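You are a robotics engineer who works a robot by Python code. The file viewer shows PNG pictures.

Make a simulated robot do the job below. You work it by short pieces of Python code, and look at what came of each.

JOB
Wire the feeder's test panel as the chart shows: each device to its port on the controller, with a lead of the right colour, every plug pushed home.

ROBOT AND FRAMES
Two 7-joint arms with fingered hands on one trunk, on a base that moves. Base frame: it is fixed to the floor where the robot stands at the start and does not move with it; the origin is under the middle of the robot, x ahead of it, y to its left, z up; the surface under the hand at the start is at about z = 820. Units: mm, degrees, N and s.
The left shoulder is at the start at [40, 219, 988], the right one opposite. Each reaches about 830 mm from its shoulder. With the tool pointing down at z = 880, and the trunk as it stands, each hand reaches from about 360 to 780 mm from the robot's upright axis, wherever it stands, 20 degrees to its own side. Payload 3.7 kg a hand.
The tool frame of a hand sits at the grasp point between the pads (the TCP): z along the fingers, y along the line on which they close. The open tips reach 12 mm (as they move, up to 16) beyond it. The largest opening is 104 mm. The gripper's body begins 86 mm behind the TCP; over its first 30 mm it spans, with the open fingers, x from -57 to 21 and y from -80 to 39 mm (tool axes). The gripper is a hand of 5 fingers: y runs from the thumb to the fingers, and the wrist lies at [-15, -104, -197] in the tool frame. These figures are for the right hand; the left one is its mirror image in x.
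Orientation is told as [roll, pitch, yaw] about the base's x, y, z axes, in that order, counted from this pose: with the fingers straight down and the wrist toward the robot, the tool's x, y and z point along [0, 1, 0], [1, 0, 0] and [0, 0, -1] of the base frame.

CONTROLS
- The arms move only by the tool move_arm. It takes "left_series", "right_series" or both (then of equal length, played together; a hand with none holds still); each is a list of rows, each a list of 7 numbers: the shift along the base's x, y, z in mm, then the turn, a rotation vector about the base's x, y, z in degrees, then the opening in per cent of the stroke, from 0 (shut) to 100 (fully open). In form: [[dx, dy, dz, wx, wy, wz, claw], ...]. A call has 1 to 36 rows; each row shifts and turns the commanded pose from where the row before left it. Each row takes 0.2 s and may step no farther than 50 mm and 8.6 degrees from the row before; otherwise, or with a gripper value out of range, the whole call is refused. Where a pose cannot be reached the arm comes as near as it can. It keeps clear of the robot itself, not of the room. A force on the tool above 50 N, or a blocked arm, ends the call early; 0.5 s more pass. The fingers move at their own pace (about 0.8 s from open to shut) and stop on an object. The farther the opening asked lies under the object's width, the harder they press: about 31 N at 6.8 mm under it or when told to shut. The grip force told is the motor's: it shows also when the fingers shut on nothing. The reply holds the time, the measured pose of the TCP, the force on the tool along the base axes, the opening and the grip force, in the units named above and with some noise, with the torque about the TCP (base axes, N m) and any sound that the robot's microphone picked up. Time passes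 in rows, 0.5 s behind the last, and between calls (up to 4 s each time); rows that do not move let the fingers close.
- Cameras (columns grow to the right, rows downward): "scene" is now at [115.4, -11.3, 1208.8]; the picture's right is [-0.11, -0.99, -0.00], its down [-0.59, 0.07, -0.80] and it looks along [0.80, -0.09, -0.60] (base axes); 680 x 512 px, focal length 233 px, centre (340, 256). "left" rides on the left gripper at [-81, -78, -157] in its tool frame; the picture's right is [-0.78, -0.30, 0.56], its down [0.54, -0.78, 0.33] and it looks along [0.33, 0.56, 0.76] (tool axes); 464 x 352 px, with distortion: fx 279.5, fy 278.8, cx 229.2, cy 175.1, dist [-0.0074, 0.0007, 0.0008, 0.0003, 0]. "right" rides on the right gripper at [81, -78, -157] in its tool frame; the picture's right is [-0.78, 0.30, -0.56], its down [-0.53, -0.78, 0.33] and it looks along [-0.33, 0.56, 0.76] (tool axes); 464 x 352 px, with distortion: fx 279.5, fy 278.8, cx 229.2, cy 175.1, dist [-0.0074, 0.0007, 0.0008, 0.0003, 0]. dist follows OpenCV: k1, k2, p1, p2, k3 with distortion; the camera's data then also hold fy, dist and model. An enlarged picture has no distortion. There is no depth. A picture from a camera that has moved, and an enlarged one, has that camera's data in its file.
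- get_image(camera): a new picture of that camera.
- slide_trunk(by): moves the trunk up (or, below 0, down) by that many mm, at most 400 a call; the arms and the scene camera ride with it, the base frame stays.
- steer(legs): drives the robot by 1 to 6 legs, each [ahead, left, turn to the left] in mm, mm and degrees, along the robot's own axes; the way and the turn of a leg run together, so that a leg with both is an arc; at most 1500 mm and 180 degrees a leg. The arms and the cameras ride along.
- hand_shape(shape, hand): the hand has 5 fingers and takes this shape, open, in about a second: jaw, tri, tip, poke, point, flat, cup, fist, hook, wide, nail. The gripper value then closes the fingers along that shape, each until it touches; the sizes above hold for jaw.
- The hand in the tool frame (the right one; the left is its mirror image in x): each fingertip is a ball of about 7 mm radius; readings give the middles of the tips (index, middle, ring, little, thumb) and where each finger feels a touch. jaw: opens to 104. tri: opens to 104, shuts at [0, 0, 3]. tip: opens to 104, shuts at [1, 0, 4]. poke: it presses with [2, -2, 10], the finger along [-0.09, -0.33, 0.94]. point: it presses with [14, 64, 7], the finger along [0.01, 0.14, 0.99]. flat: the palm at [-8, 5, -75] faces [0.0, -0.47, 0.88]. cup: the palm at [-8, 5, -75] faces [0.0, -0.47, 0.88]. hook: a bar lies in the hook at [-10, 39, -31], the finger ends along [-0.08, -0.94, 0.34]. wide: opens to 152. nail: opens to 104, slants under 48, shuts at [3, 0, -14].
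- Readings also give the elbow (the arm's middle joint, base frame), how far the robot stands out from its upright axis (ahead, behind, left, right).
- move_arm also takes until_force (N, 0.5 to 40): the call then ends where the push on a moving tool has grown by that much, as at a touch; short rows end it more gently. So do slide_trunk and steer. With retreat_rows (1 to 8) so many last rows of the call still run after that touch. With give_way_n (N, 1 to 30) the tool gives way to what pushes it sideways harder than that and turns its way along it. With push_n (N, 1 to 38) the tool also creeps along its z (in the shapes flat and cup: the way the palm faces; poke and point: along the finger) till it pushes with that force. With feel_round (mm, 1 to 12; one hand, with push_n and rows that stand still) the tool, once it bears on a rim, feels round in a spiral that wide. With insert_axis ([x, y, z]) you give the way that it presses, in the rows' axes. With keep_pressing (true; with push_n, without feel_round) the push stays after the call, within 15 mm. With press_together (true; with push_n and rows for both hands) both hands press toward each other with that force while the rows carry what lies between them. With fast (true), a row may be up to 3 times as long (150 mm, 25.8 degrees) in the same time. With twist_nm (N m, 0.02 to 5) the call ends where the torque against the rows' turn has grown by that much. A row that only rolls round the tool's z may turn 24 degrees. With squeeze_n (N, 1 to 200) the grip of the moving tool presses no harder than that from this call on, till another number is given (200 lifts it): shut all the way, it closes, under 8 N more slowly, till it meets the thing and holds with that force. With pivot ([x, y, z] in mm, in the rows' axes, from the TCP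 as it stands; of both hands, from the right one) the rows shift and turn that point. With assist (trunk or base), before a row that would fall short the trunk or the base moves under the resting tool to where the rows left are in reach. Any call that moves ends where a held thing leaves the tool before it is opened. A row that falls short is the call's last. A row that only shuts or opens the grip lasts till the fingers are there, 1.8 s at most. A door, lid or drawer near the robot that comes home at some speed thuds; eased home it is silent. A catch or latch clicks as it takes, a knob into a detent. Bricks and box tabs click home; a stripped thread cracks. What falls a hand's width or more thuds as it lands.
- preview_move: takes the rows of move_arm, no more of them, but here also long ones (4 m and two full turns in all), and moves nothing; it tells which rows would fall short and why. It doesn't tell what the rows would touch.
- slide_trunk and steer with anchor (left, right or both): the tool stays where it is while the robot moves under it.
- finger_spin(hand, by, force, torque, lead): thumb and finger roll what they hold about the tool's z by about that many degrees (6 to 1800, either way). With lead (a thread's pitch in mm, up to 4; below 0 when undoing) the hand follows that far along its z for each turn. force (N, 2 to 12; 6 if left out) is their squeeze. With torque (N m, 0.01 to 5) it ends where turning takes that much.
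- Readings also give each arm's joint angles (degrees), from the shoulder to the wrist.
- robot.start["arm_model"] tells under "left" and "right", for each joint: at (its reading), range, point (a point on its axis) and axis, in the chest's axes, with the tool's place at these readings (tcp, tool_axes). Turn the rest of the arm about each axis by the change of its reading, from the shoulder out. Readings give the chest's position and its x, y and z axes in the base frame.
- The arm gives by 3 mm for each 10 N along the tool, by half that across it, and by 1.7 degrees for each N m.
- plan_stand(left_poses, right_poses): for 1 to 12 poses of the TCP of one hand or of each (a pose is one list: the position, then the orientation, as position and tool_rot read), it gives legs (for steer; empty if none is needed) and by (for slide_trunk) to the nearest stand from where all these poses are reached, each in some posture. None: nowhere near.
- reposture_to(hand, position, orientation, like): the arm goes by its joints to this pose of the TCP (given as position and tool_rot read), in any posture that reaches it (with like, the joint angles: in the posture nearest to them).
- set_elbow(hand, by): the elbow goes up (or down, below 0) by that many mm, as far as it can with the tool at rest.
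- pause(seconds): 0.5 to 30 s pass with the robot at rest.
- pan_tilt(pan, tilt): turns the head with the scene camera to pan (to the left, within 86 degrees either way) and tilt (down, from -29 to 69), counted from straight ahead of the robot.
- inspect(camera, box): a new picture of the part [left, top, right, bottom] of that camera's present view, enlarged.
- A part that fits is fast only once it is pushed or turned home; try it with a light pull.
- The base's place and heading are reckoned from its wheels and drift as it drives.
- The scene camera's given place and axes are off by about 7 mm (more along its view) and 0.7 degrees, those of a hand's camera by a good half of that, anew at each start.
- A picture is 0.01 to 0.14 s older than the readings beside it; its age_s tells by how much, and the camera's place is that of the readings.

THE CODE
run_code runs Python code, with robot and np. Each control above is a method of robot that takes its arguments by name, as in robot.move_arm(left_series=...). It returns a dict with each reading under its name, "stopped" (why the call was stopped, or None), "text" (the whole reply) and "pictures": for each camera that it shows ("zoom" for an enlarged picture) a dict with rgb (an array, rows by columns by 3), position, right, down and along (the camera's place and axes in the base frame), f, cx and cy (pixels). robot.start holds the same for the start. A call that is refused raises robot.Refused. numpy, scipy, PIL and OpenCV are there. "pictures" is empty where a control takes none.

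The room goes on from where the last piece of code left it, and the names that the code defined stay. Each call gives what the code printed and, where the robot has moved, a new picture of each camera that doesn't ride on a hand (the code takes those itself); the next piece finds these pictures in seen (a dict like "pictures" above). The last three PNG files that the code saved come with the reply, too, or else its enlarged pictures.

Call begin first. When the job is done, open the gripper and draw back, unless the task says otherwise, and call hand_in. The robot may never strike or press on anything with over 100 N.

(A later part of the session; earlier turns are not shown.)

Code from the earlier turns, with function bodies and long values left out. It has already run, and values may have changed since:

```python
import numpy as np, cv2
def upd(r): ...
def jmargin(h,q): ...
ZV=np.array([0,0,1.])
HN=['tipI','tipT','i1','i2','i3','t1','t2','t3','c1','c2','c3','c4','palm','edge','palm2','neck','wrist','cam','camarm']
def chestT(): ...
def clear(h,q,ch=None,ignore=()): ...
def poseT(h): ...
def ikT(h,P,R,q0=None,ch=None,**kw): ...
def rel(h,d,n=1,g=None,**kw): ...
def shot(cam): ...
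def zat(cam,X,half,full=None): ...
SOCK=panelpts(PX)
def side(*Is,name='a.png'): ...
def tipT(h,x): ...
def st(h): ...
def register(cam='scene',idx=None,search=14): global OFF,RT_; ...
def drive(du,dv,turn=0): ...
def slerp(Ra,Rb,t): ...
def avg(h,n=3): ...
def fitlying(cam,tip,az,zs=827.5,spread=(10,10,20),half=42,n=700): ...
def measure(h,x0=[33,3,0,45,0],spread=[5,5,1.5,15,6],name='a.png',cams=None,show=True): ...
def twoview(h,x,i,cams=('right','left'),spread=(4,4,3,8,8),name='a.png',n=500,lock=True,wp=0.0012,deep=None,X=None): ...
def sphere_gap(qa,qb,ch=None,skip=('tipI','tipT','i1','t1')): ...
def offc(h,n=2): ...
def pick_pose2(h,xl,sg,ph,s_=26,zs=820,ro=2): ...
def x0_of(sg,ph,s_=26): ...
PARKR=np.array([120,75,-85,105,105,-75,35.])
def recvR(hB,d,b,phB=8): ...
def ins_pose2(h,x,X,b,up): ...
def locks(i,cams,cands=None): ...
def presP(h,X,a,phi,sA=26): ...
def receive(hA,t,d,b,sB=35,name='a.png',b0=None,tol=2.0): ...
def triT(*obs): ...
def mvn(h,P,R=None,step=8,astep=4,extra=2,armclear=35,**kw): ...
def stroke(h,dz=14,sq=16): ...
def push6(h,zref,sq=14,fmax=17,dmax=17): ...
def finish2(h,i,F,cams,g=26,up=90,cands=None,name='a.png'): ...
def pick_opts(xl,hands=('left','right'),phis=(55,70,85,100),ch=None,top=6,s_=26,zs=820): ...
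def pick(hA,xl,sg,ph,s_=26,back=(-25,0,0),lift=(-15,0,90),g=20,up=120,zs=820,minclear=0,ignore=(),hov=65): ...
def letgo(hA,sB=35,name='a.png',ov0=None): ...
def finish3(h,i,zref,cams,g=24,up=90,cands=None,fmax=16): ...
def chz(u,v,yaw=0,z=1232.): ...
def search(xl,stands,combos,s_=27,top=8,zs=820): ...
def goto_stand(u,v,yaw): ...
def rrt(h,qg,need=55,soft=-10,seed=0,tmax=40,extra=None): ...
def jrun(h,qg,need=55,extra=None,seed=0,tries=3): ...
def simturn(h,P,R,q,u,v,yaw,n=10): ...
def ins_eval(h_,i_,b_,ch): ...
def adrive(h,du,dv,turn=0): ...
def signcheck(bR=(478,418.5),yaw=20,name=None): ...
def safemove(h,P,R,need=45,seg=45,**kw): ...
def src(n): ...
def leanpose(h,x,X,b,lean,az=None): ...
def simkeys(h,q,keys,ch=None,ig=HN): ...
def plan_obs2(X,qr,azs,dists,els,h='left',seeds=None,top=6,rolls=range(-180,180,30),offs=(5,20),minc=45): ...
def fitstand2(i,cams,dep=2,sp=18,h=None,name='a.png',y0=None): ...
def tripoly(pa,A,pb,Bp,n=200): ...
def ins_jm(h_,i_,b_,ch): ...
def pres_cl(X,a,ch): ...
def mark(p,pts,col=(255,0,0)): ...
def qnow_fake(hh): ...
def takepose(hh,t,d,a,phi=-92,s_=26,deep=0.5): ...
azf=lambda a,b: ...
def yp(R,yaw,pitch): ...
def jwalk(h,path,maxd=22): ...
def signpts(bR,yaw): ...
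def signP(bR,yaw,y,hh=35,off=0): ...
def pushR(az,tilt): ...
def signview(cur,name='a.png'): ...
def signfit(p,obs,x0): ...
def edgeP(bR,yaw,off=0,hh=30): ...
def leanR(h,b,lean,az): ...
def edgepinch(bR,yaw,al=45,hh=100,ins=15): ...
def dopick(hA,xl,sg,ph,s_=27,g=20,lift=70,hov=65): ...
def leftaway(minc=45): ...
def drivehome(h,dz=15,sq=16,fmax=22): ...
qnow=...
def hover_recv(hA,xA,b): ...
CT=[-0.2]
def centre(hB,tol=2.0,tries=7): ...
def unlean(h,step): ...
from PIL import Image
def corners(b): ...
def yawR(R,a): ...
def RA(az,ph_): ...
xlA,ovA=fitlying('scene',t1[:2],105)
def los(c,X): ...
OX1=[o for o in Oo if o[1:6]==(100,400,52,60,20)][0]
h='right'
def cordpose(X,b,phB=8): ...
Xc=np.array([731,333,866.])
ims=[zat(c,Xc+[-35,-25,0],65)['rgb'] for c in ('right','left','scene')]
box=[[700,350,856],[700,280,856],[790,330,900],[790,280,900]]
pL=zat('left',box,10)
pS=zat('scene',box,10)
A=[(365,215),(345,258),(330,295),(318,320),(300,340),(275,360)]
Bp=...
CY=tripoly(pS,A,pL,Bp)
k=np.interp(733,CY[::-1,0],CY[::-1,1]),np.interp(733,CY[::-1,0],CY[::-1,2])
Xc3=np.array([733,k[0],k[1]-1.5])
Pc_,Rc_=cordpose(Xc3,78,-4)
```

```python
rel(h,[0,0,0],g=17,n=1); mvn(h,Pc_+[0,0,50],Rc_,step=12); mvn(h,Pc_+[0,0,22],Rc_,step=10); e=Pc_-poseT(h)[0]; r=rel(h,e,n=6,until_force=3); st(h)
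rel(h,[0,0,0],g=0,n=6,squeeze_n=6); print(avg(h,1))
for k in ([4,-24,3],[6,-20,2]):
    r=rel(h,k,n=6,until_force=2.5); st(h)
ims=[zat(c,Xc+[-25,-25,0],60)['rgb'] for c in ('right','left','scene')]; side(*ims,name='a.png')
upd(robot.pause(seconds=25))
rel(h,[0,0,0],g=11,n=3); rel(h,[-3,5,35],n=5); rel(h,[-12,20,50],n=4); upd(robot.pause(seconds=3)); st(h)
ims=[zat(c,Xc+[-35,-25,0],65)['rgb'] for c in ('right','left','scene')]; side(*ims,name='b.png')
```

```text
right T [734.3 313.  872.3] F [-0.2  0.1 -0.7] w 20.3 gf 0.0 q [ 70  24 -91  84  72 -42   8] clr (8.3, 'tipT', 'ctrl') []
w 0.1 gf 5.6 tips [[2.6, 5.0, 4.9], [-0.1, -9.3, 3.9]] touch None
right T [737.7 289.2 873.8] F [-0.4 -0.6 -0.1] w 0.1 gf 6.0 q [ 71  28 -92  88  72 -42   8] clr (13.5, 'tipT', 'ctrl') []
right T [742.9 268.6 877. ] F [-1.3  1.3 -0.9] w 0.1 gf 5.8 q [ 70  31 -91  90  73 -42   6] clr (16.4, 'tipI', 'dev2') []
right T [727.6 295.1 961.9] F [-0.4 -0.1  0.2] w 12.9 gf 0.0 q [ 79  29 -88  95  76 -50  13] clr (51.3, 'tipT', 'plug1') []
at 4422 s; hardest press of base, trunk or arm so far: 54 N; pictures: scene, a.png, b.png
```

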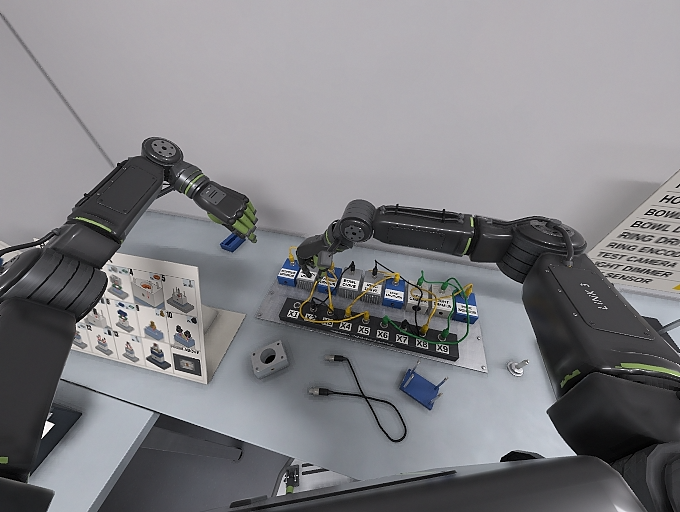

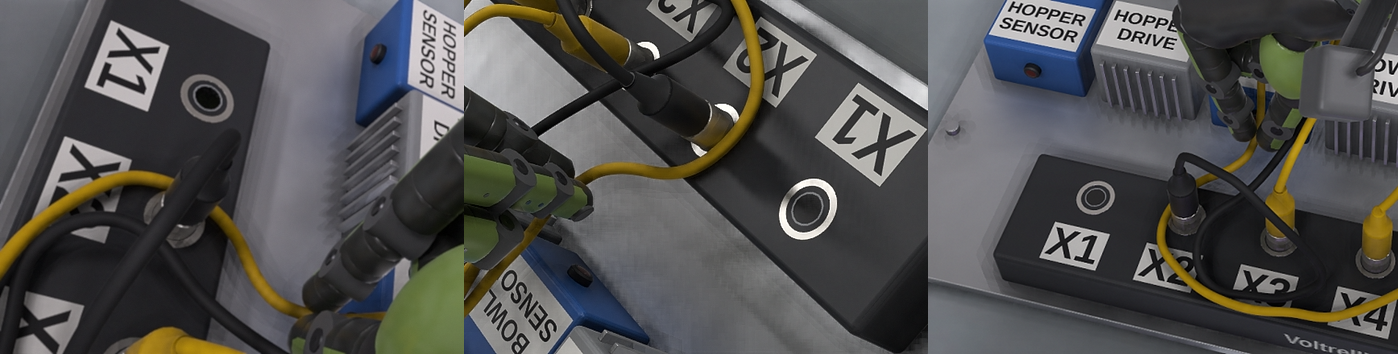

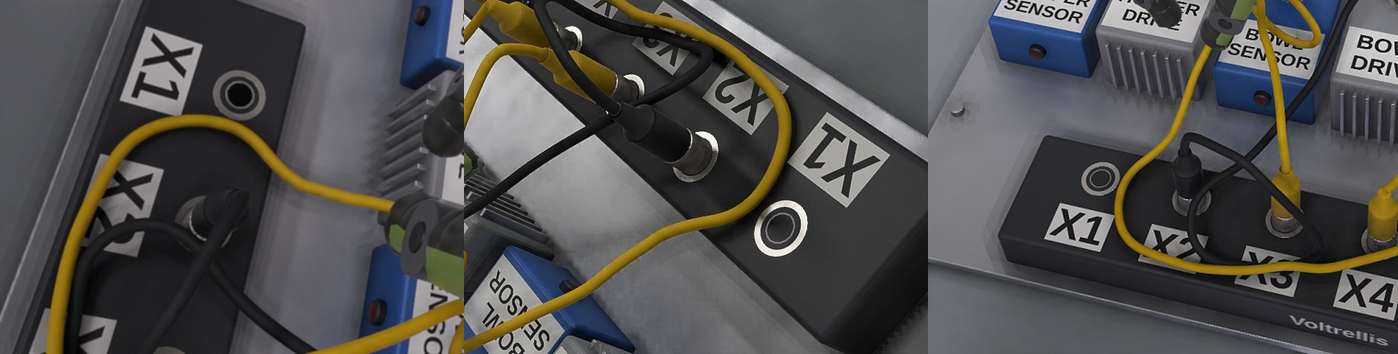

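```python
rel(h,[-10,-20,120],n=6); jrun('right',PARKR,need=55)
hA='left'; leftaway()
P,R=pick_pose2('left',xlA,-1,88,27)
qh,e=ikT('left',P+ZV*130,R,np.array([52,23,-70,130,35,-91,53.])); qp,e2=ikT('left',P,R,qh)
print(np.round(qh),e,jmargin('left',qh),clear('left',qh),np.round(qp),e2,jmargin('left',qp),clear('left',qp,ignore=('table',)))
```

```text
path [[120, 75, -85, 105, 105, -75, 35]]
right T [ 796.2    3.7 1269.5] F [-0.2 -1.1  0.9] w 12.9 gf 0.1 q [117  74 -80 105 104 -76  36] clr (155.4, 'fore', 'chart') []
away (76.7, 15, 314, 1.0, 0.25)
left T [ 694.9  589.2 1243.5] F [ 0.3 -0.7 -0.4] w 24.4 gf 0.1 q [ 99  40 -60  49 108 -98 -55] clr (162.5, 'tipT', 'sign') []
[  69.   15.  -94.  141.   38. -112.  105.] 18.301287893583265 3.0 (63.0, 'fore', 'sign') [  59.   21. -115.  132.   10.  -95.  107.] 0.0806589121240776 12.389632416603973 (40.1, 'c3', 'alu')
at 4430 s; hardest press of base, trunk or arm so far: 54 N; pictures: scene
```

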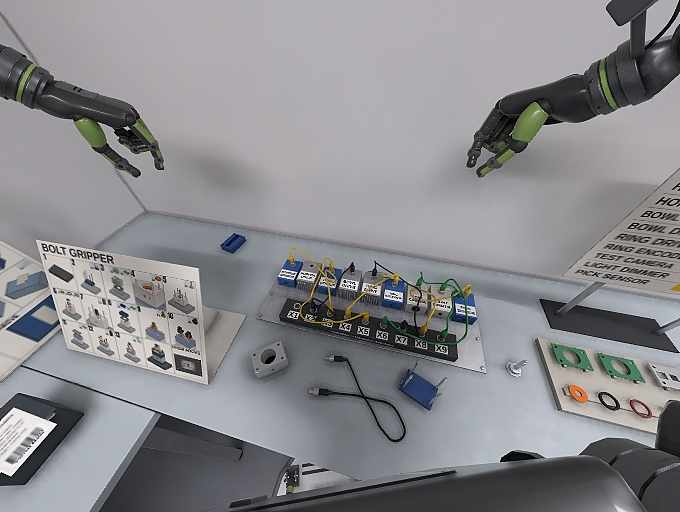

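```python
c,C=chestT(); Pp,Rp=presP('left',(720,220,1075),-65,-92)
for s_ in ((230,90),(205,80),(180,70)):
    ch=chz(s_[0],s_[1],22,c[2]); qp,e2=ikT('left',P,R,np.array([52,23,-70,130,35,-91,53.]),ch)
    print(s_,np.round(qp),round(e2,1),round(jmargin('left',qp)),clear('left',qp,ch,ignore=('table',)))
    K=[(P,R),(P+ZV*130,R)]+[((P+ZV*130)*(1-f)+Pp*f,slerp(R,Rp,f)) for f in (1/3,2/3,1)]
    for oo in simkeys('left',qp,K,ch,ig=HN): print('   ',oo)
```

```text
(230, 90) [ 33.  26. -83. 126.   3. -92.  75.] 0.0 18 (40.1, 'c3', 'alu')
    ([48, 20, -74, 140, 23, -114, 78], np.float64(0.0), 1, (112.4, 'fore', 'sign'))
    ([40, 31, -54, 136, 31, -81, 80], np.float64(0.0), 4, (121.1, 'fore', 'sign'))
    ([31, 31, -42, 124, 38, -50, 82], np.float64(0.0), 10, (118.7, 'fore', 'side'))
    ([27, 21, -38, 108, 46, -23, 82], np.float64(0.0), 22, (80.1, 'fore', 'sign'))
(205, 80) [ 35.  26. -80. 123.   6. -89.  73.] 0.1 21 (40.1, 'c3', 'alu')
    ([45, 20, -68, 136, 22, -111, 71], np.float64(0.0), 4, (125.0, 'fore', 'side'))
    ([37, 28, -48, 131, 33, -81, 73], np.float64(0.0), 8, (134.1, 'fore', 'side'))
    ([30, 26, -37, 119, 42, -53, 73], np.float64(0.0), 15, (116.0, 'fore', 'side'))
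    ([28, 16, -33, 102, 56, -26, 68], np.float64(0.0), 28, (84.3, 'fore', 'sign'))
(180, 70) [ 36.  26. -78. 119.   9. -86.  70.] 0.1 25 (40.1, 'c3', 'alu')
    ([47, 21, -67, 131, 25, -107, 69], np.float64(0.0), 8, (133.3, 'fore', 'side'))
    ([40, 28, -48, 125, 35, -78, 70], np.float64(0.0), 13, (143.5, 'fore', 'side'))
    ([33, 24, -37, 113, 45, -51, 69], np.float64(0.0), 20, (126.4, 'fore', 'side'))
    ([32, 15, -33, 95, 63, -25, 62], np.float64(0.0), 34, (85.2, 'fore', 'sign'))
at 4430 s; hardest press of base, trunk or arm so far: 54 N; pictures: none, as the robot has not moved
```

```python
c,C=chestT(); drive(182-c[0],70-c[1]); register(); print(chestT()[0])
xlA,ovA=fitlying('scene',xlA[:2],xlA[2])
P,R=pick_pose2('left',xlA,-1,88,27); Rh=pick_pose2('left',xlA,-1,80,27)[1]
qh,e=ikT('left',P+ZV*130,Rh,np.array([47,21,-67,131,25,-107,69.])); print(np.round(qh),e,jmargin('left',qh),clear('left',qh))
path=rrt('left',qh,need=60); print([np.round(q).astype(int).tolist() for q in path])
```

```text
clear [(143.2, 'tipT', 'sign'), (155.6, 'fore', 'chart')]
None [] chest [ 179.8   68.9 1232.6]
register n 2 shift [0.9 0.4] rot -0.05 res 0.11
[ 180.6   71.5 1235. ]
lying [498.9 238.9  99.6] 0.85
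[ 43.  26. -63. 133.  27. -99.  70.] 0.012394060210487388 10.692808885386683 (128.6, 'tipI', 'alu')
[[79, 21, -52, 92, 46, -88, -13], [43, 26, -63, 133, 27, -99, 70]]
at 4433 s; hardest press of base, trunk or arm so far: 54 N; pictures: scene, 7326_zoom.png, 7327_zoom.png, 7329_zoom.png
```

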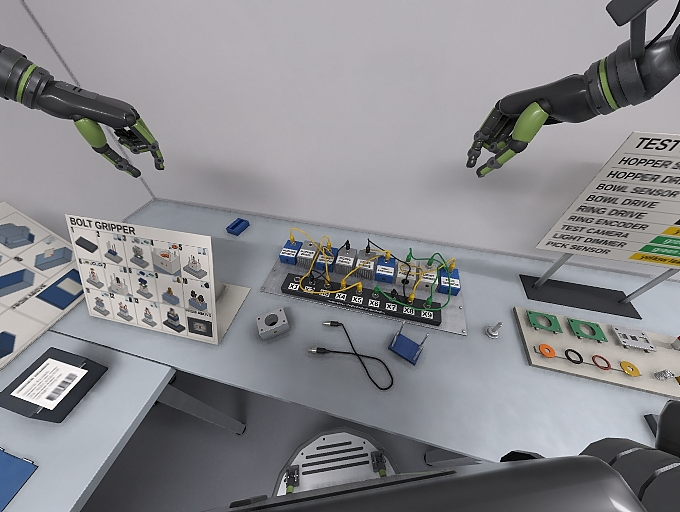

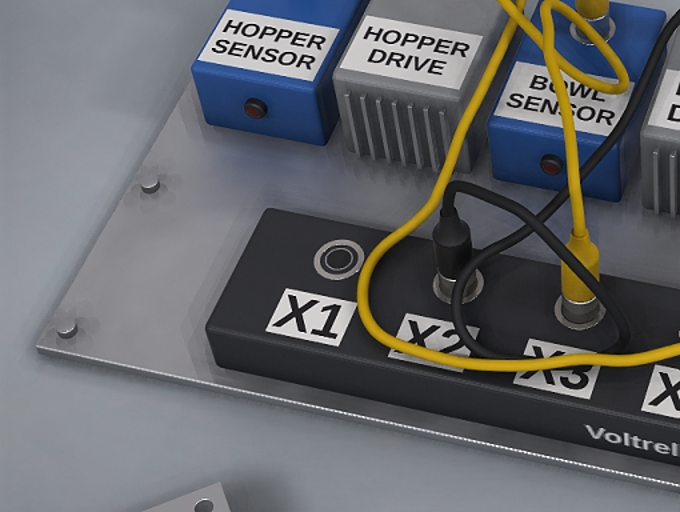

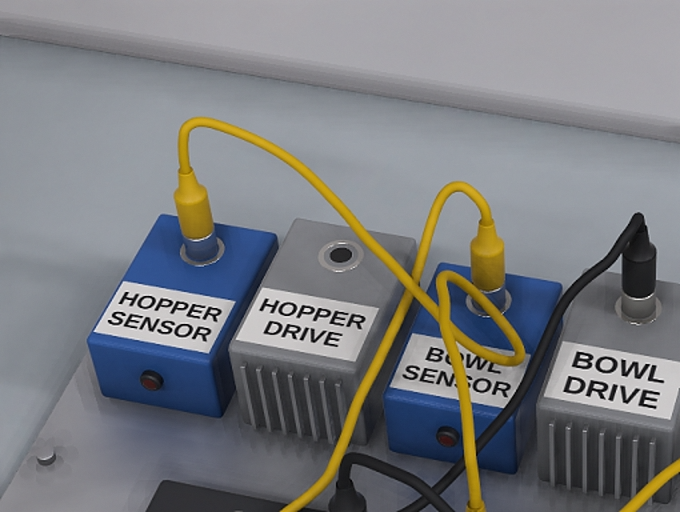

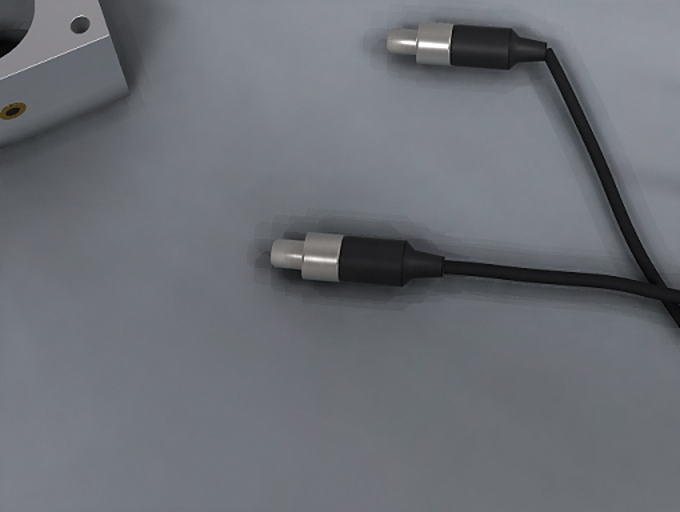

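```python
ok=jwalk(hA,path); print(ok)
if ok: xA=dopick(hA,xlA,-1,88)
```

```text
left T [504.8 212.5 960. ] F [ 0.4 -0.1 -0.1] w 24.4 gf 0.2 q [  42   25  -61  134   26 -100   68] clr (126.7, 'tipI', 'alu') []
True
lying [500.6 240.9  99.7] 0.76
left T [485.6 222.7 899.9] F [-0.2 -0.8 -0.2] w 39.7 gf 0.1 q [ 38  27 -70 131  15 -98  67] clr (69.8, 'tipI', 'table') []
down err [ 1.9  0.1 -0.8] [[-3.6, 17.9, 12.0], None, None, None, None] True F [-0.3 -0.9  0.2]
  shut w 8.4 8.5 F [0.  0.8 7.1] z 833.6 [[-1.7, 8.2, 6.3], None, None, None, [-0.7, -7.9, 2.5]]
  lifted w 8.3 gf 12.0 tips [[-0.5, 10.7, 3.6], [-0.9, -13.1, 2.0]] touch [[-0.3, 6.5, 4.5], [-1.3, -8.8, 2.8]]
w 8.3 gf 12.1 tips [[-0.5, 10.7, 3.6], [-0.9, -13.1, 2.0]] touch [[-0.5, 5.8, 4.5], [-1.4, -7.7, 3.6]] [-0.8  0.   1.9]
inhand [ 25.7  -3.8  -1.5 -70.4   1.7] 0.59 w 8.3 gf 12.3
left T [504.2 215.4 909.6] F [-0.4 -0.4  0.4] w 8.3 gf 12.3 q [ 40  23 -68 128  17 -99  66] clr (80.1, 'tipI', 'table') []
at 4453 s; hardest press of base, trunk or arm so far: 54 N; pictures: scene, a.png
```

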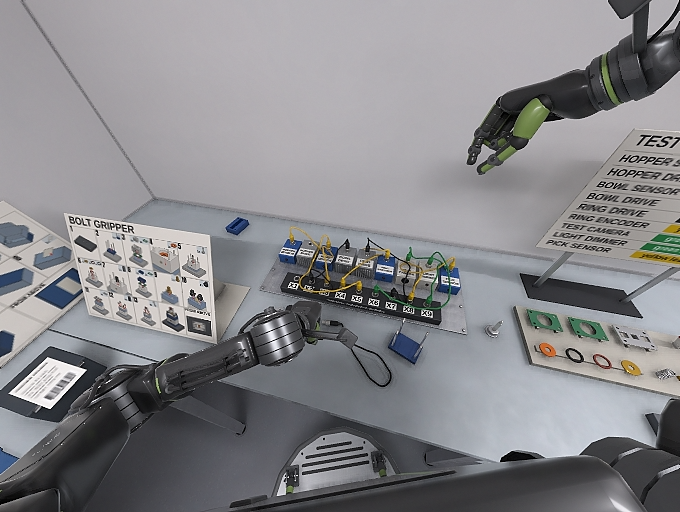

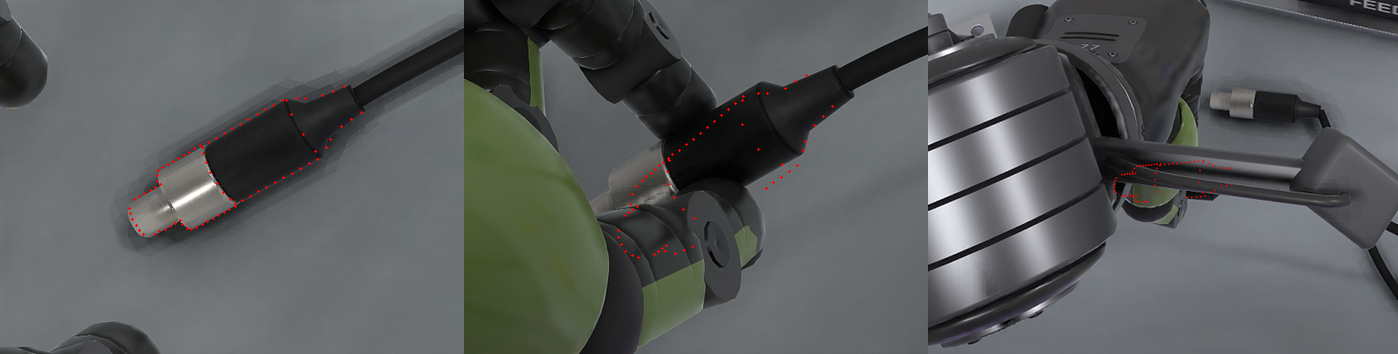

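```python
c,C=chestT(); dB=np.array([270-c[0],107-c[1],0]); Pp,Rp=presP('left',(720,220,1075),-65,-92); Pq=Pp-dB
Pc,Rc=poseT(hA); K=[(Pc*(1-f)+Pq*f+[0,0,15*np.sin(np.pi*f)],slerp(Rc,Rp,f)) for f in (1/3,2/3,1)]
o=simkeys(hA,qnow(hA),[(Pc,Rc)]+K,ig=HN)
for oo in o: print(oo)
print(clear(hA,np.array(o[-1][0],float),(c+dB,C)))
for P_,R_ in K: mvn(hA,P_,R_,step=16,astep=6,armclear=48,extra=0)
st(hA); print(offc(hA,2), clear(hA,qnow(hA),(c+dB,C)))
```

```text
([34, 30, -49, 131, 31, -78, 72], np.float64(0.0), 13, (127.3, 'fore', 'side'))
([25, 28, -37, 126, 38, -54, 77], np.float64(0.0), 14, (111.2, 'fore', 'side'))
([18, 17, -32, 117, 41, -30, 80], np.float64(0.0), 19, (108.5, 'fore', 'side'))
(77.7, 'fore', 'table')
left T [ 631.7  183.9 1100.1] F [ 0.2 -0.2 -0.7] w 8.3 gf 12.0 q [ 18  16 -32 117  40 -30  80] clr (119.8, 'fore', 'table') []
[-0.4  0.   1.1] (76.4, 'fore', 'table')
at 4461 s; hardest press of base, trunk or arm so far: 54 N; pictures: scene
```

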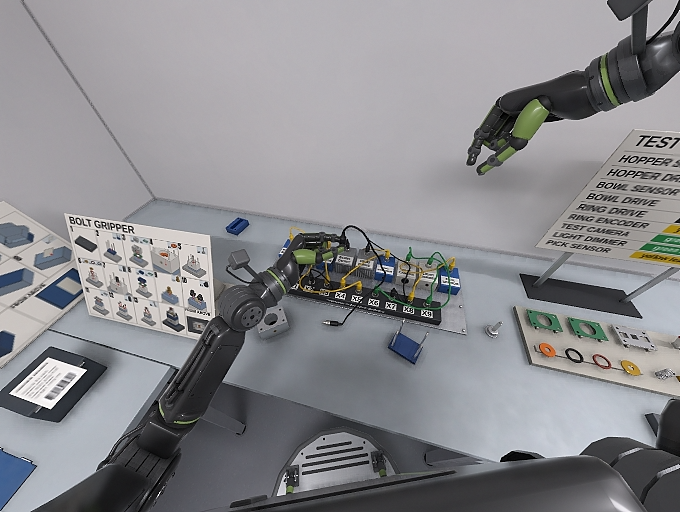

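```python
xA,ov2=measure(hA,x0=x0_of(-1,88,27),spread=[5,5,1.5,15,6],cams=[hA,'scene'],name=None); t,d=tipT(hA,xA); print(t,d)
pS=zat('scene',[t+[0,0,90],t+[0,-90,-30]],45); side(*ov2,pS['rgb'],name='a.png')
pR=zat('right',[t+[0,0,90],t+[0,-90,-30]],45); side(pR['rgb'],shot('left')['rgb'],name='b.png')
```

```text
inhand [ 25.   -6.7   1.7 -95.6  -0.4] 1.22 w 8.3 gf 12.1
[ 635.   180.1 1075. ] [-0.   0.1 -1. ]
at 4461 s; hardest press of base, trunk or arm so far: 54 N; pictures: a.png, b.png
```

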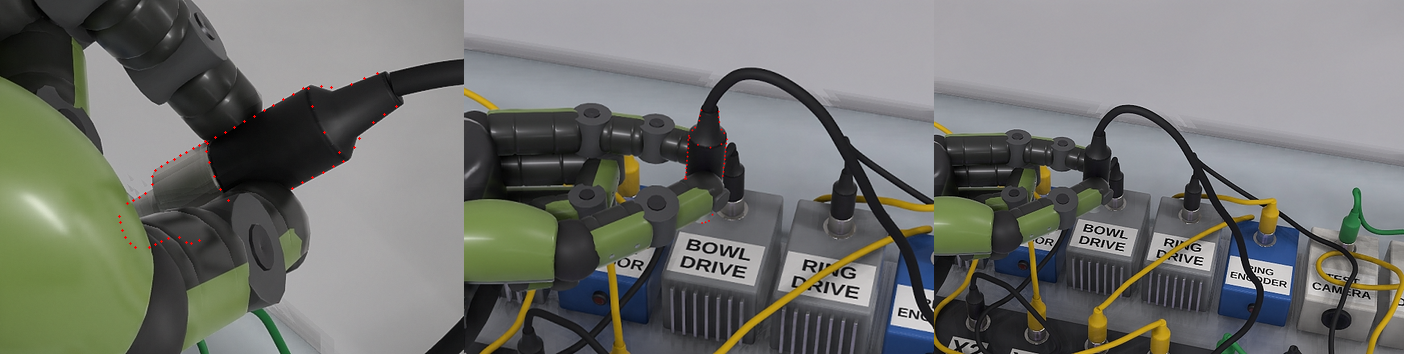

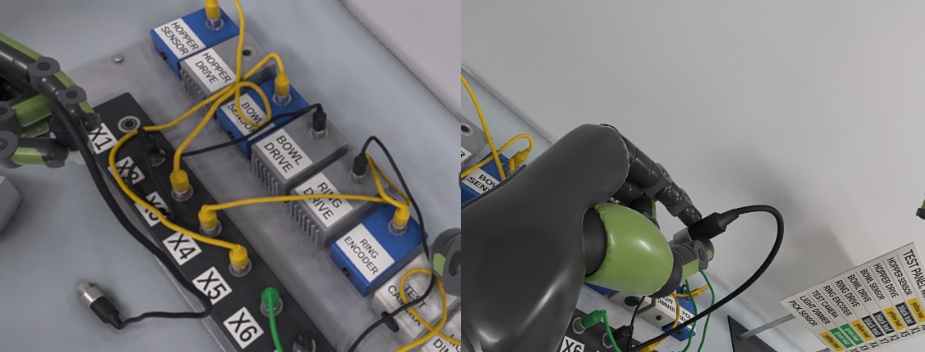

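```python
pLf=shot('left')
CB=tripoly(pS,[(282,157),(335,178),(380,228),(420,300),(474,400)],pLf,[(275,214),(291,208),(308,211),(319,224),(319,242),(304,268),(284,290),(240,322),(199,345)])
tail=t-d*54; print(tail)
for c_ in CB: print(np.round(c_),round(np.degrees(np.arctan2(c_[1]-tail[1],c_[0]-tail[0]))%360),round(np.hypot(*(c_[:2]-tail[:2]))))
print(CT)
h='right'
for b_ in (50,60,70,80,90,110,128,140):
    Rr=recvR(h,d,b_); Pr=t-d*34-Rr@[0,0,3.4]; o=simkeys(h,qnow(h),[poseT(h),(Pr+ZV*140,Rr),(Pr,Rr)],ig=()); print(b_,o[-1],min(k[2] for k in o),sphere_gap(qnow('left'),np.array(o[-1][0],float)))
```

```text
[ 636.8  177.2 1128.9]
[ 640.  162. 1148.    1.] 281 15
[ 637.  142. 1146.    0.] 270 35
[ 634.  124. 1128.    0.] 267 53
[ 633.  106. 1096.    0.] 267 71
[ 642.   79. 1036.    0.] 273 99
[-0.2]
50 ([109, 38, -96, 117, 72, -68, 55], np.float64(0.0), 27, (200.1, 'tipI', 'plug3')) 27 (25, 'c1', 'tipI')
60 ([107, 41, -95, 116, 75, -63, 42], np.float64(0.0), 28, (200.8, 'tipI', 'plug3')) 28 (25, 'c1', 'tipI')
70 ([104, 43, -93, 115, 81, -59, 28], np.float64(0.0), 29, (200.4, 'fore', 'chart')) 29 (18, 'c1', 'tipI')
80 ([102, 44, -91, 112, 88, -56, 12], np.float64(0.0), 32, (198.6, 'fore', 'chart')) 32 (17, 'c1', 'tipI')
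90 ([99, 45, -88, 109, 96, -56, -4], np.float64(0.0), 35, (197.2, 'fore', 'chart')) 35 (19, 'c1', 'tipI')
110 ([95, 43, -83, 101, 111, -61, -34], np.float64(0.0), 42, (195.6, 'fore', 'chart')) 39 (21, 'c1', 'tipI')
128 ([92, 39, -79, 93, 120, -71, -57], np.float64(0.0), 33, (197.8, 'fore', 'chart')) 30 (26, 'c1', 'tipI')
140 ([91, 36, -78, 86, 124, -79, -69], np.float64(0.0), 25, (198.8, 'tipT', 'plug4')) 23 (29, 'c1', 'tipI')
at 4461 s; hardest press of base, trunk or arm so far: 54 N; pictures: none, as the robot has not moved
```

```python
b=131; CT[0]=-0.7; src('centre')
tA,dA=hover_recv(hA,xA,b); print(tA,dA); st('right')
```

```text
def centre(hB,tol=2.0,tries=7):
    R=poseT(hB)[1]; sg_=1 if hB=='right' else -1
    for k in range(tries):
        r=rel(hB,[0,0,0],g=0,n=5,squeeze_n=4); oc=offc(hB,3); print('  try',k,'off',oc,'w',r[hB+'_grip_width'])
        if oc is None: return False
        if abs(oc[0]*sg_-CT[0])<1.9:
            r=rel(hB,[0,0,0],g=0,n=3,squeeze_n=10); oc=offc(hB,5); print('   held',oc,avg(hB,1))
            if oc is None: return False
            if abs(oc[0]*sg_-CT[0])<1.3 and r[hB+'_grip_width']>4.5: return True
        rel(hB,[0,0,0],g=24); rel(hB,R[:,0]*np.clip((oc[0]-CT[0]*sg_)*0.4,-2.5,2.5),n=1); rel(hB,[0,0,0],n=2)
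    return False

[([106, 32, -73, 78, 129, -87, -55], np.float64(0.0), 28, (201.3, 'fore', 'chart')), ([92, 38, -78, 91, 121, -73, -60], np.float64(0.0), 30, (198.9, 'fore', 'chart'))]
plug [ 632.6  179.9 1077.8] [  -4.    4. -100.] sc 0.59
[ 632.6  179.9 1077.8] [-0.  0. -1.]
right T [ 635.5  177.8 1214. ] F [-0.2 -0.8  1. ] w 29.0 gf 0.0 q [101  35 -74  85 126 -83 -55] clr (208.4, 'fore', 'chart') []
at 4467 s; hardest press of base, trunk or arm so far: 54 N; pictures: scene, b.png
```

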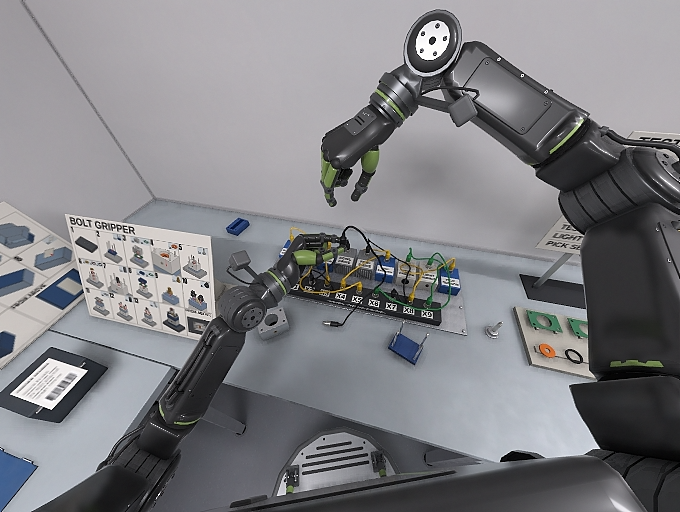

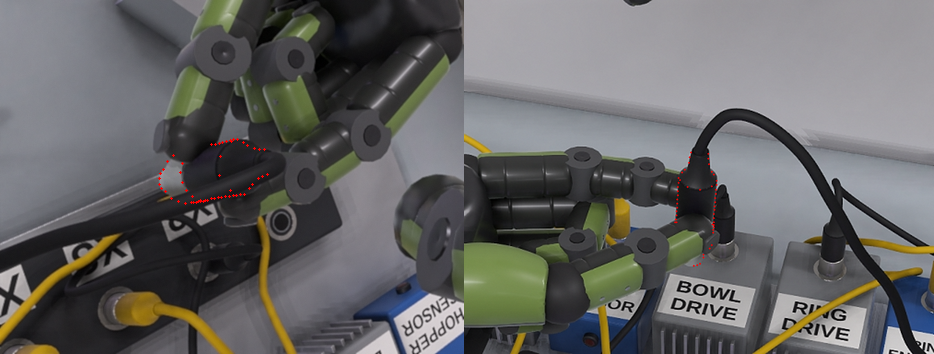

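```python
x=receive(hA,tA,dA,b,sB=34); print(x)
if x is not None: rel(h,[0,0,0],g=0,n=1,squeeze_n=5); print(avg(h,1),offc(h,3))
```

```text
axis shift [-0.8  1.7  0.1] sA 23.6
plug [ 634.7  180.9 1077.7] [  -0.    8. -100.] sc 0.44
  corr [ 0.4 -0.5 -0. ] kin [ 0.3  1.6 -0. ] cam [-0.1 -0.9  0.1]
  try 0 off [-1.4  0.   0.6] w 10.0
   held [ 1.1  0.  -2.4] w 10.1 gf 9.9 tips [[1.2, 11.4, 4.6], [0.4, -11.8, 1.7]] touch [[2.1, 7.3, 4.7], [0.1, -7.4, 2.1]]
  try 1 off [ 2.7  0.  -0.6] w 8.1
  try 2 off [-1.1  0.   1.5] w 8.1
   held [-2.3  0.   0.6] w 7.4 gf 10.7 tips [[1.1, 12.8, 5.1], [-0.4, -12.8, 2.4]] touch [[0.2, 8.5, 5.6], [-0.8, -6.2, 2.9]]
  try 3 off [-1.5  0.   0.8] w 6.4
   held [-3.6  0.   2. ] w 5.3 gf 9.8 tips [[3.1, 12.0, 4.8], [0.6, -12.0, 2.7]] touch [[1.5, 9.0, 5.6], [-1.4, -7.2, 3.5]]
  try 4 off [ 1.1  0.  -2.1] w 8.1
   held [ 1.1  0.  -2.8] w 6.6 gf 9.9 tips [[1.8, 12.4, 5.6], [0.4, -13.0, 3.5]] touch [[1.2, 8.1, 5.1], [0.7, -7.4, 1.5]]
  try 5 off [-0.8 -0.  -0.4] w 8.9
   held [-0.6  0.  -0. ] w 8.9 gf 10.0 tips [[0.4, 11.6, 5.0], [1.2, -12.2, 2.9]] touch [[0.3, 8.3, 4.7], [0.4, -6.3, 2.9]]
  alone w 9.0 gf 10.7 tips [[1.6, 10.7, 3.7], [0.2, -12.9, 2.4]] touch [[2.3, 7.0, 4.9], [-0.4, -7.8, 2.2]]
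inhand [39.9  1.1 -0.1  3.3  1.4] 0.87 w 9.0 gf 10.7
[39.9  1.1 -0.1  3.3  1.4]
w 7.6 gf 5.2 tips [[1.6, 10.7, 3.7], [1.5, -14.1, 3.5]] touch [[3.1, 7.5, 5.4], [-0.3, -9.4, 2.9]] [-0.4  0.   0.3]
at 4539 s; hardest press of base, trunk or arm so far: 54 N; pictures: scene, a.png
```

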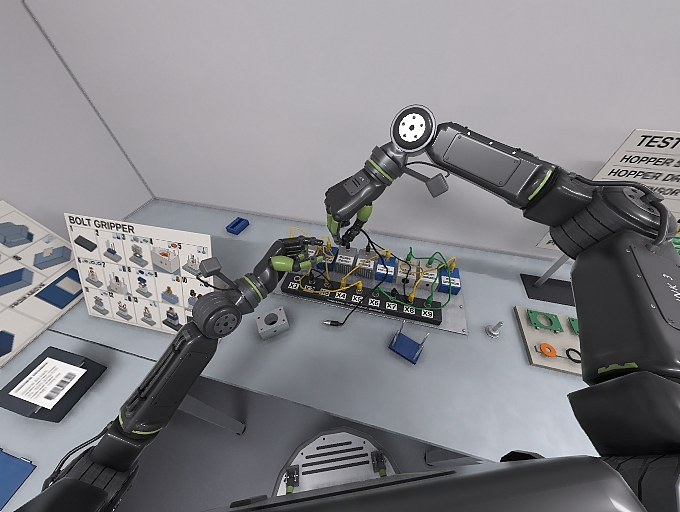

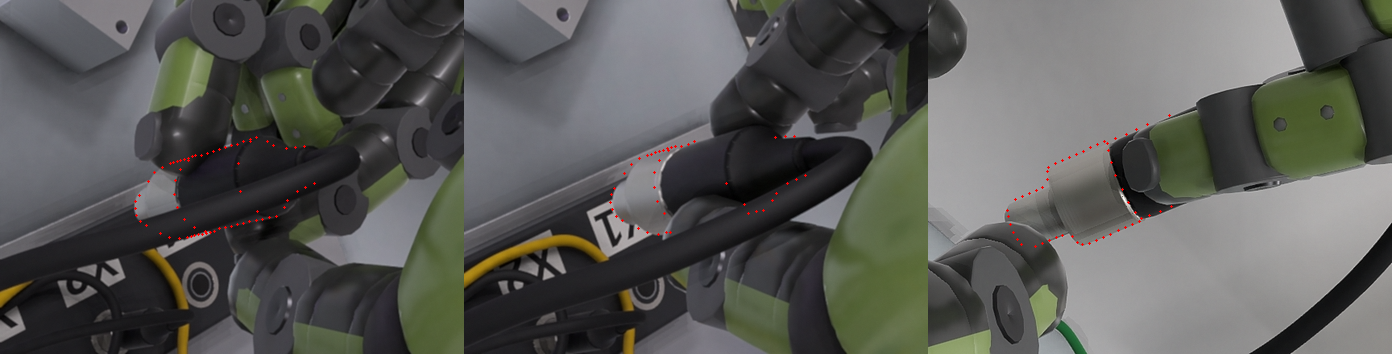

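```python
leftaway(); i=0
Pi,Ri=ins_pose2(h,x,SOCK[i]+[-40,-60,0],75,160); mvn(h,Pi,Ri,step=12,astep=5); st(h); print(offc(h,2))
c,C=chestT(); dB=np.array([271-c[0],106-c[1],0]); print([clear('left',qnow('left'),(c+dB*f,C)) for f in (0,.5,1)])
q=simturn(h,*poseT(h),qnow(h),271,106,22,n=4)
```

```text
away (105.2, 23, 61, 1.0, 0.25)
left T [ 571.9  356.7 1275.8] F [-0.2  0.3  0. ] w 24.4 gf 0.1 q [ 78  46 -35 104  94 -81  45] clr (202.7, 'c3', 'sign') []
right T [ 650.3  282.9 1056.5] F [-0.3 -0.5  0.5] w 6.4 gf 5.2 q [ 99  23 -97  93  83 -53  20] clr (145.5, 'tipI', 'plug1') []
[ 0.8  0.  -0.4]
[(204.2, 'c3', 'sign'), (199.4, 'c3', 'sign'), (199.2, 'fore', 'sign')]
[(np.float64(0.0), 45, 224.8, 202.1, 113), (np.float64(0.0), 39, 210.8, 201.0, 116), (np.float64(0.0), 34, 199.1, 202.5, 122), (np.float64(0.0), 29, 190.2, 200.7, 126)] [102.  28. -99. 115.  73. -56.  41.]
at 4549 s; hardest press of base, trunk or arm so far: 54 N; pictures: scene
```

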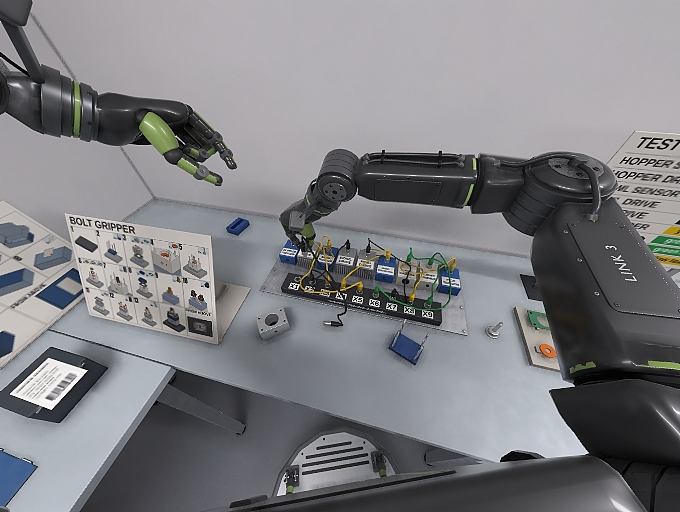

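```python
adrive(h,dB[0],dB[1]); register(); print(chestT()[0]); print(offc(h,2))
q=OX1[8]; print(clear('left',q),sphere_gap(q,qnow('right')))
Pi,Ri=ins_pose2(h,x,SOCK[i],55,16); qi,e=ikT(h,Pi,Ri); print(np.round(qi),sphere_gap(q,qi),[sphere_gap(q,ikT(h,Pi+ZV*z_,Ri)[0])[0] for z_ in (40,80,120)])
```

```text
None [] chest [ 269.8  107.1 1227.8] 22 tcp [ 650.6  283.5 1056.1] [102  28 -98 115  74 -56  41] (191.9, 'fore', 'chart') 6.4
too few
[ 270.3  107.3 1227.8]
[ 1.2  0.  -2. ]
(60.8, 'fore', 'sign') (106, 'i2', 'i2')
[  86.   13. -107.   96.   49.  -56.   66.] (74, 'tipI', 'i3') [57, 46, 38]
at 4553 s; hardest press of base, trunk or arm so far: 54 N; pictures: scene, 7506_zoom.png, 7507_zoom.png
```

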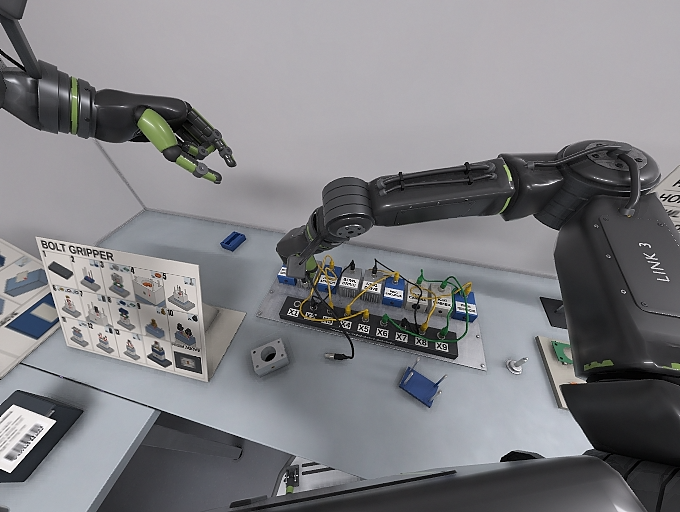

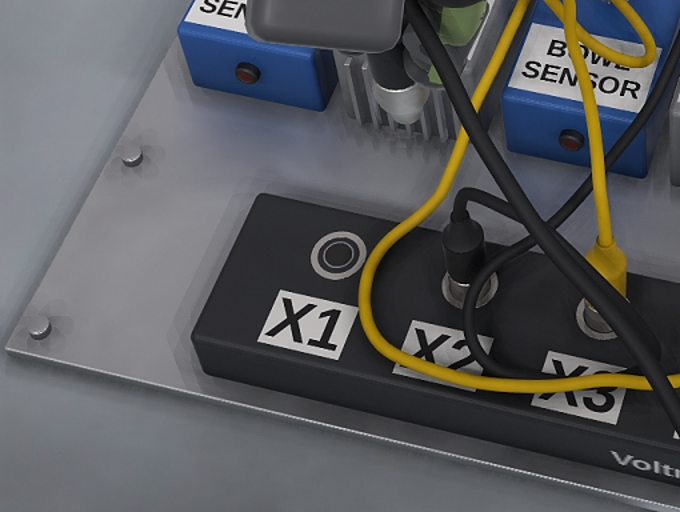

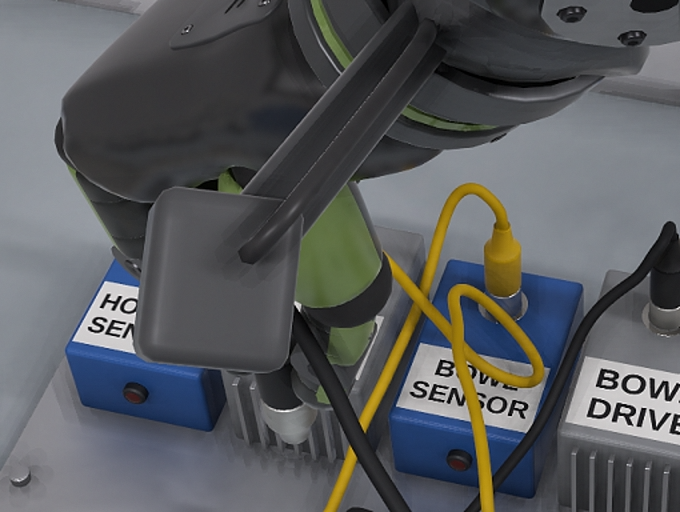

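```python
P_,R_=OX1[6],OX1[7]; q,e=ikT('left',P_,R_,OX1[8]); print(np.round(q),e,clear('left',q))
jrun('left',q,need=55)
SHIFT={}; locks(i,('left','scene'),cands=[10])
Pi,Ri=ins_pose2(h,x,SOCK[i],55,70); mvn(h,Pi,Ri,step=10,astep=4); st(h); print(offc(h,2))
cams=('right','left','scene'); ims=[zat(c_,[SOCK[i],SOCK[i]+[0,0,110]],30)['rgb'] for c_ in cams]; side(*ims,name='a.png')
```

```text
[  82.   25.  -66.   43.  118. -101. -109.] 0.09432381285042787 (67.3, 'fore', 'sign')
  path [[82, 25, -66, 43, 118, -101, -109]]
left T [ 734.   459.  1049.4] F [-0.1 -0.1 -1. ] w 24.4 gf 0.1 q [  82   26  -67   44  119 -101 -109] clr (69.7, 'fore', 'sign') []
  lock left 0.61 [-0.6 -1.6  1.1]
  lock scene 0.7 [-0.9 -1.1 -0.9]
right T [690.9 344.1 965.3] F [0.6 0.4 0.6] w 6.3 gf 5.1 q [  92   14 -104   99   55  -59   64] clr (57.8, 'tipT', 'plug1') []
[ 1.1  0.  -1. ]
at 4561 s; hardest press of base, trunk or arm so far: 54 N; pictures: scene, a.png
```

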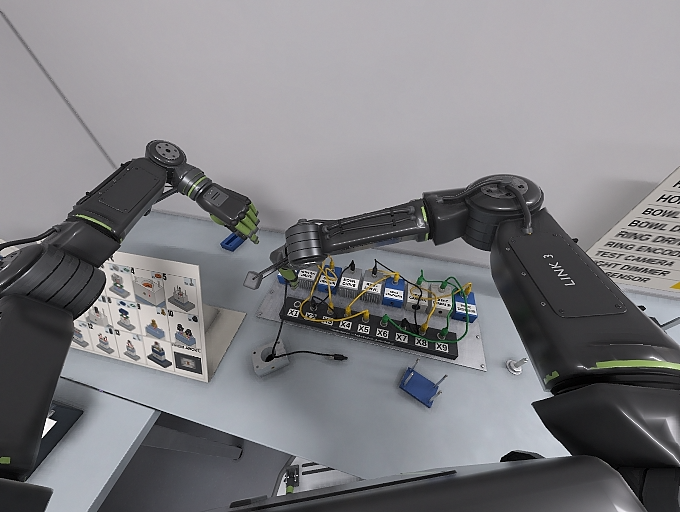

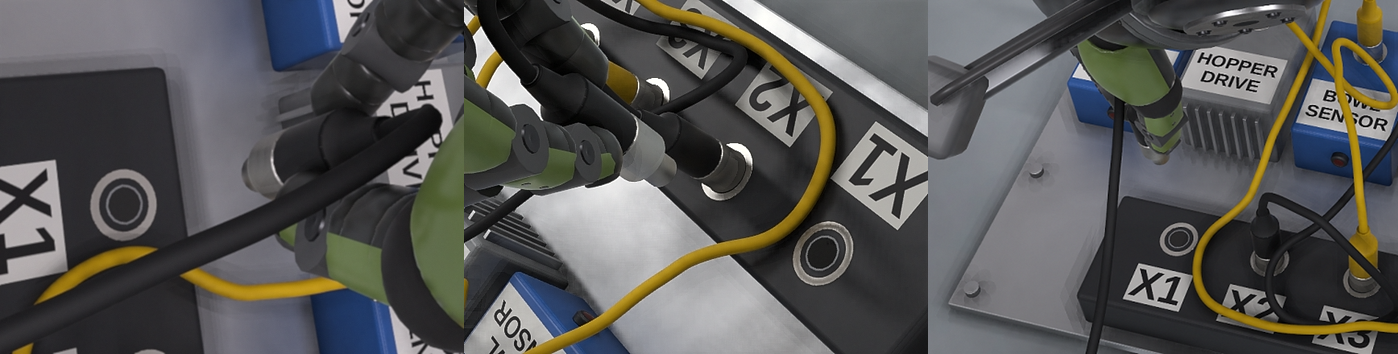

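```python
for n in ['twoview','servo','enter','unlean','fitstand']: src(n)
Pi,Ri=ins_pose2(h,x,SOCK[i],55,32); mvn(h,Pi,Ri,step=8); locks(i,(h,),cands=[10])
Pi,Ri=ins_pose2(h,x,SOCK[i],55,17); mvn(h,Pi,Ri,step=6); print(offc(h,2))
x,e,d,ov=twoview(h,x,i,cams,spread=(4,4,3,10,10)); side(*ov,name='a.png')
```

```text
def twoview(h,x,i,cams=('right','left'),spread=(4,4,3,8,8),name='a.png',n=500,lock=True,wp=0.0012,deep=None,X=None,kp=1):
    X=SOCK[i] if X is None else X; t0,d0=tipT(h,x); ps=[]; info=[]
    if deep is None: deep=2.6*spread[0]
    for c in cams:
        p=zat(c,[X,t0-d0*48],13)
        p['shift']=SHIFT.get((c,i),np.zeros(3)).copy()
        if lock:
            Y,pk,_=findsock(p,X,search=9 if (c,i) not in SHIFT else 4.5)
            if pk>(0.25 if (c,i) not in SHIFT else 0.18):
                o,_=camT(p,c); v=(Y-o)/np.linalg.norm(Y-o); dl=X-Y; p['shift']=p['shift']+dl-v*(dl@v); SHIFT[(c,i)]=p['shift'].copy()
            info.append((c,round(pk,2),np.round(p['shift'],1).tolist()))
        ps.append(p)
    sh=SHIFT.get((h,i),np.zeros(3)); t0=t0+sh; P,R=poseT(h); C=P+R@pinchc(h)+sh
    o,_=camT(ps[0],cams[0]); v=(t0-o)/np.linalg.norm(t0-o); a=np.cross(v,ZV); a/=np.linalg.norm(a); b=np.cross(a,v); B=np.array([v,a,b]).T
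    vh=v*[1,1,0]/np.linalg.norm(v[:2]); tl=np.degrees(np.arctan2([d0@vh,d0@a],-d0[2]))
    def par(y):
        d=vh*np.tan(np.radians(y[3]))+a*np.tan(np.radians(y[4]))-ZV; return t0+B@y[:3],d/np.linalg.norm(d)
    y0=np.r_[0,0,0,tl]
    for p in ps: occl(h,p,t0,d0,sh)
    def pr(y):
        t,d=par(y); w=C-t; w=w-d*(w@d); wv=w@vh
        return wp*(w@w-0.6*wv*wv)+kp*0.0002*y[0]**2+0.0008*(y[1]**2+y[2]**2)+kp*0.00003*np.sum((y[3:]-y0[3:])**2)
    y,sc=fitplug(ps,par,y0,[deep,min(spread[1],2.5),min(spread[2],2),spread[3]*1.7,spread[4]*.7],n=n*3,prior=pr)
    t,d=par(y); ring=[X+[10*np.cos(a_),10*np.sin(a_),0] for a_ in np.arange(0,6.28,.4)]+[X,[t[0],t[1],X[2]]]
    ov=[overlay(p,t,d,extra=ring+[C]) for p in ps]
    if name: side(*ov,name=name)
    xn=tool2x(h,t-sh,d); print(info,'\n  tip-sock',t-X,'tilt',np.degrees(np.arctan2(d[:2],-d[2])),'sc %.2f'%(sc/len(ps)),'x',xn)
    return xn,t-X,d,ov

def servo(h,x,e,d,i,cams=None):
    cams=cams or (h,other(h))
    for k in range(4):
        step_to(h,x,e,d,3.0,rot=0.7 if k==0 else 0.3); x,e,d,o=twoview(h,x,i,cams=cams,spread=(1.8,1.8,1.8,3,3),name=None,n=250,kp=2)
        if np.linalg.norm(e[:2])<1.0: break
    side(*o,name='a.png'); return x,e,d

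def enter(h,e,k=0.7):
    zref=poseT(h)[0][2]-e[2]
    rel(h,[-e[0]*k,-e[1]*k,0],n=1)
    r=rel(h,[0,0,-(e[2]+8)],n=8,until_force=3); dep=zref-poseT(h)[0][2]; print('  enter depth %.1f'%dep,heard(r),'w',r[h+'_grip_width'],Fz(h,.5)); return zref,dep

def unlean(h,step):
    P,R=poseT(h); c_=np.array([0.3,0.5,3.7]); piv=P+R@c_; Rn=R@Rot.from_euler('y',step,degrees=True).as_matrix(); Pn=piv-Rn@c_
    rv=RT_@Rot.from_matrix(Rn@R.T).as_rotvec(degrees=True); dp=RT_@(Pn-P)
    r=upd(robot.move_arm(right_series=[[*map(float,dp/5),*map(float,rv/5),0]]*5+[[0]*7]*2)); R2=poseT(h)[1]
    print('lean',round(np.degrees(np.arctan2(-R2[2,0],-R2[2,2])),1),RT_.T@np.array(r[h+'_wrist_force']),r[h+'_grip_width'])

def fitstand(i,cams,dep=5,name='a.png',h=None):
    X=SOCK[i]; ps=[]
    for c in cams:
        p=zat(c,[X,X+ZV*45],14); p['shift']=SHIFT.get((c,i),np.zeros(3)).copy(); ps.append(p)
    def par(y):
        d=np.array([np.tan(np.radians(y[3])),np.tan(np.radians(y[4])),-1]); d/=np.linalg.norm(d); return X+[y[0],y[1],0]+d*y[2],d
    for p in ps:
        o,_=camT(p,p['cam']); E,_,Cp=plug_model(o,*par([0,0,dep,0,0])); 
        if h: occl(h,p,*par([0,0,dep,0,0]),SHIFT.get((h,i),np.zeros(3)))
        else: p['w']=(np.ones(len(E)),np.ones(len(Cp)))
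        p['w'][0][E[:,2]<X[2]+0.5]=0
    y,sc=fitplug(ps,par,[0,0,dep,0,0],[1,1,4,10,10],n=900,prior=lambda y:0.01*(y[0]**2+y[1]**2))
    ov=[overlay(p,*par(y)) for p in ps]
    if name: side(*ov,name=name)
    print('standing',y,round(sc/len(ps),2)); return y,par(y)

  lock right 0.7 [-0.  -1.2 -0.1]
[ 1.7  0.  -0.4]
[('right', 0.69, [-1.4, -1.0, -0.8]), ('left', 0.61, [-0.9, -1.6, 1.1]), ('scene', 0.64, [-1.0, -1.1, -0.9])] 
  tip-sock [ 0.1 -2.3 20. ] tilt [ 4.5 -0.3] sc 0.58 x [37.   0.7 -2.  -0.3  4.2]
at 4564 s; hardest press of base, trunk or arm so far: 54 N; pictures: scene, a.png
```

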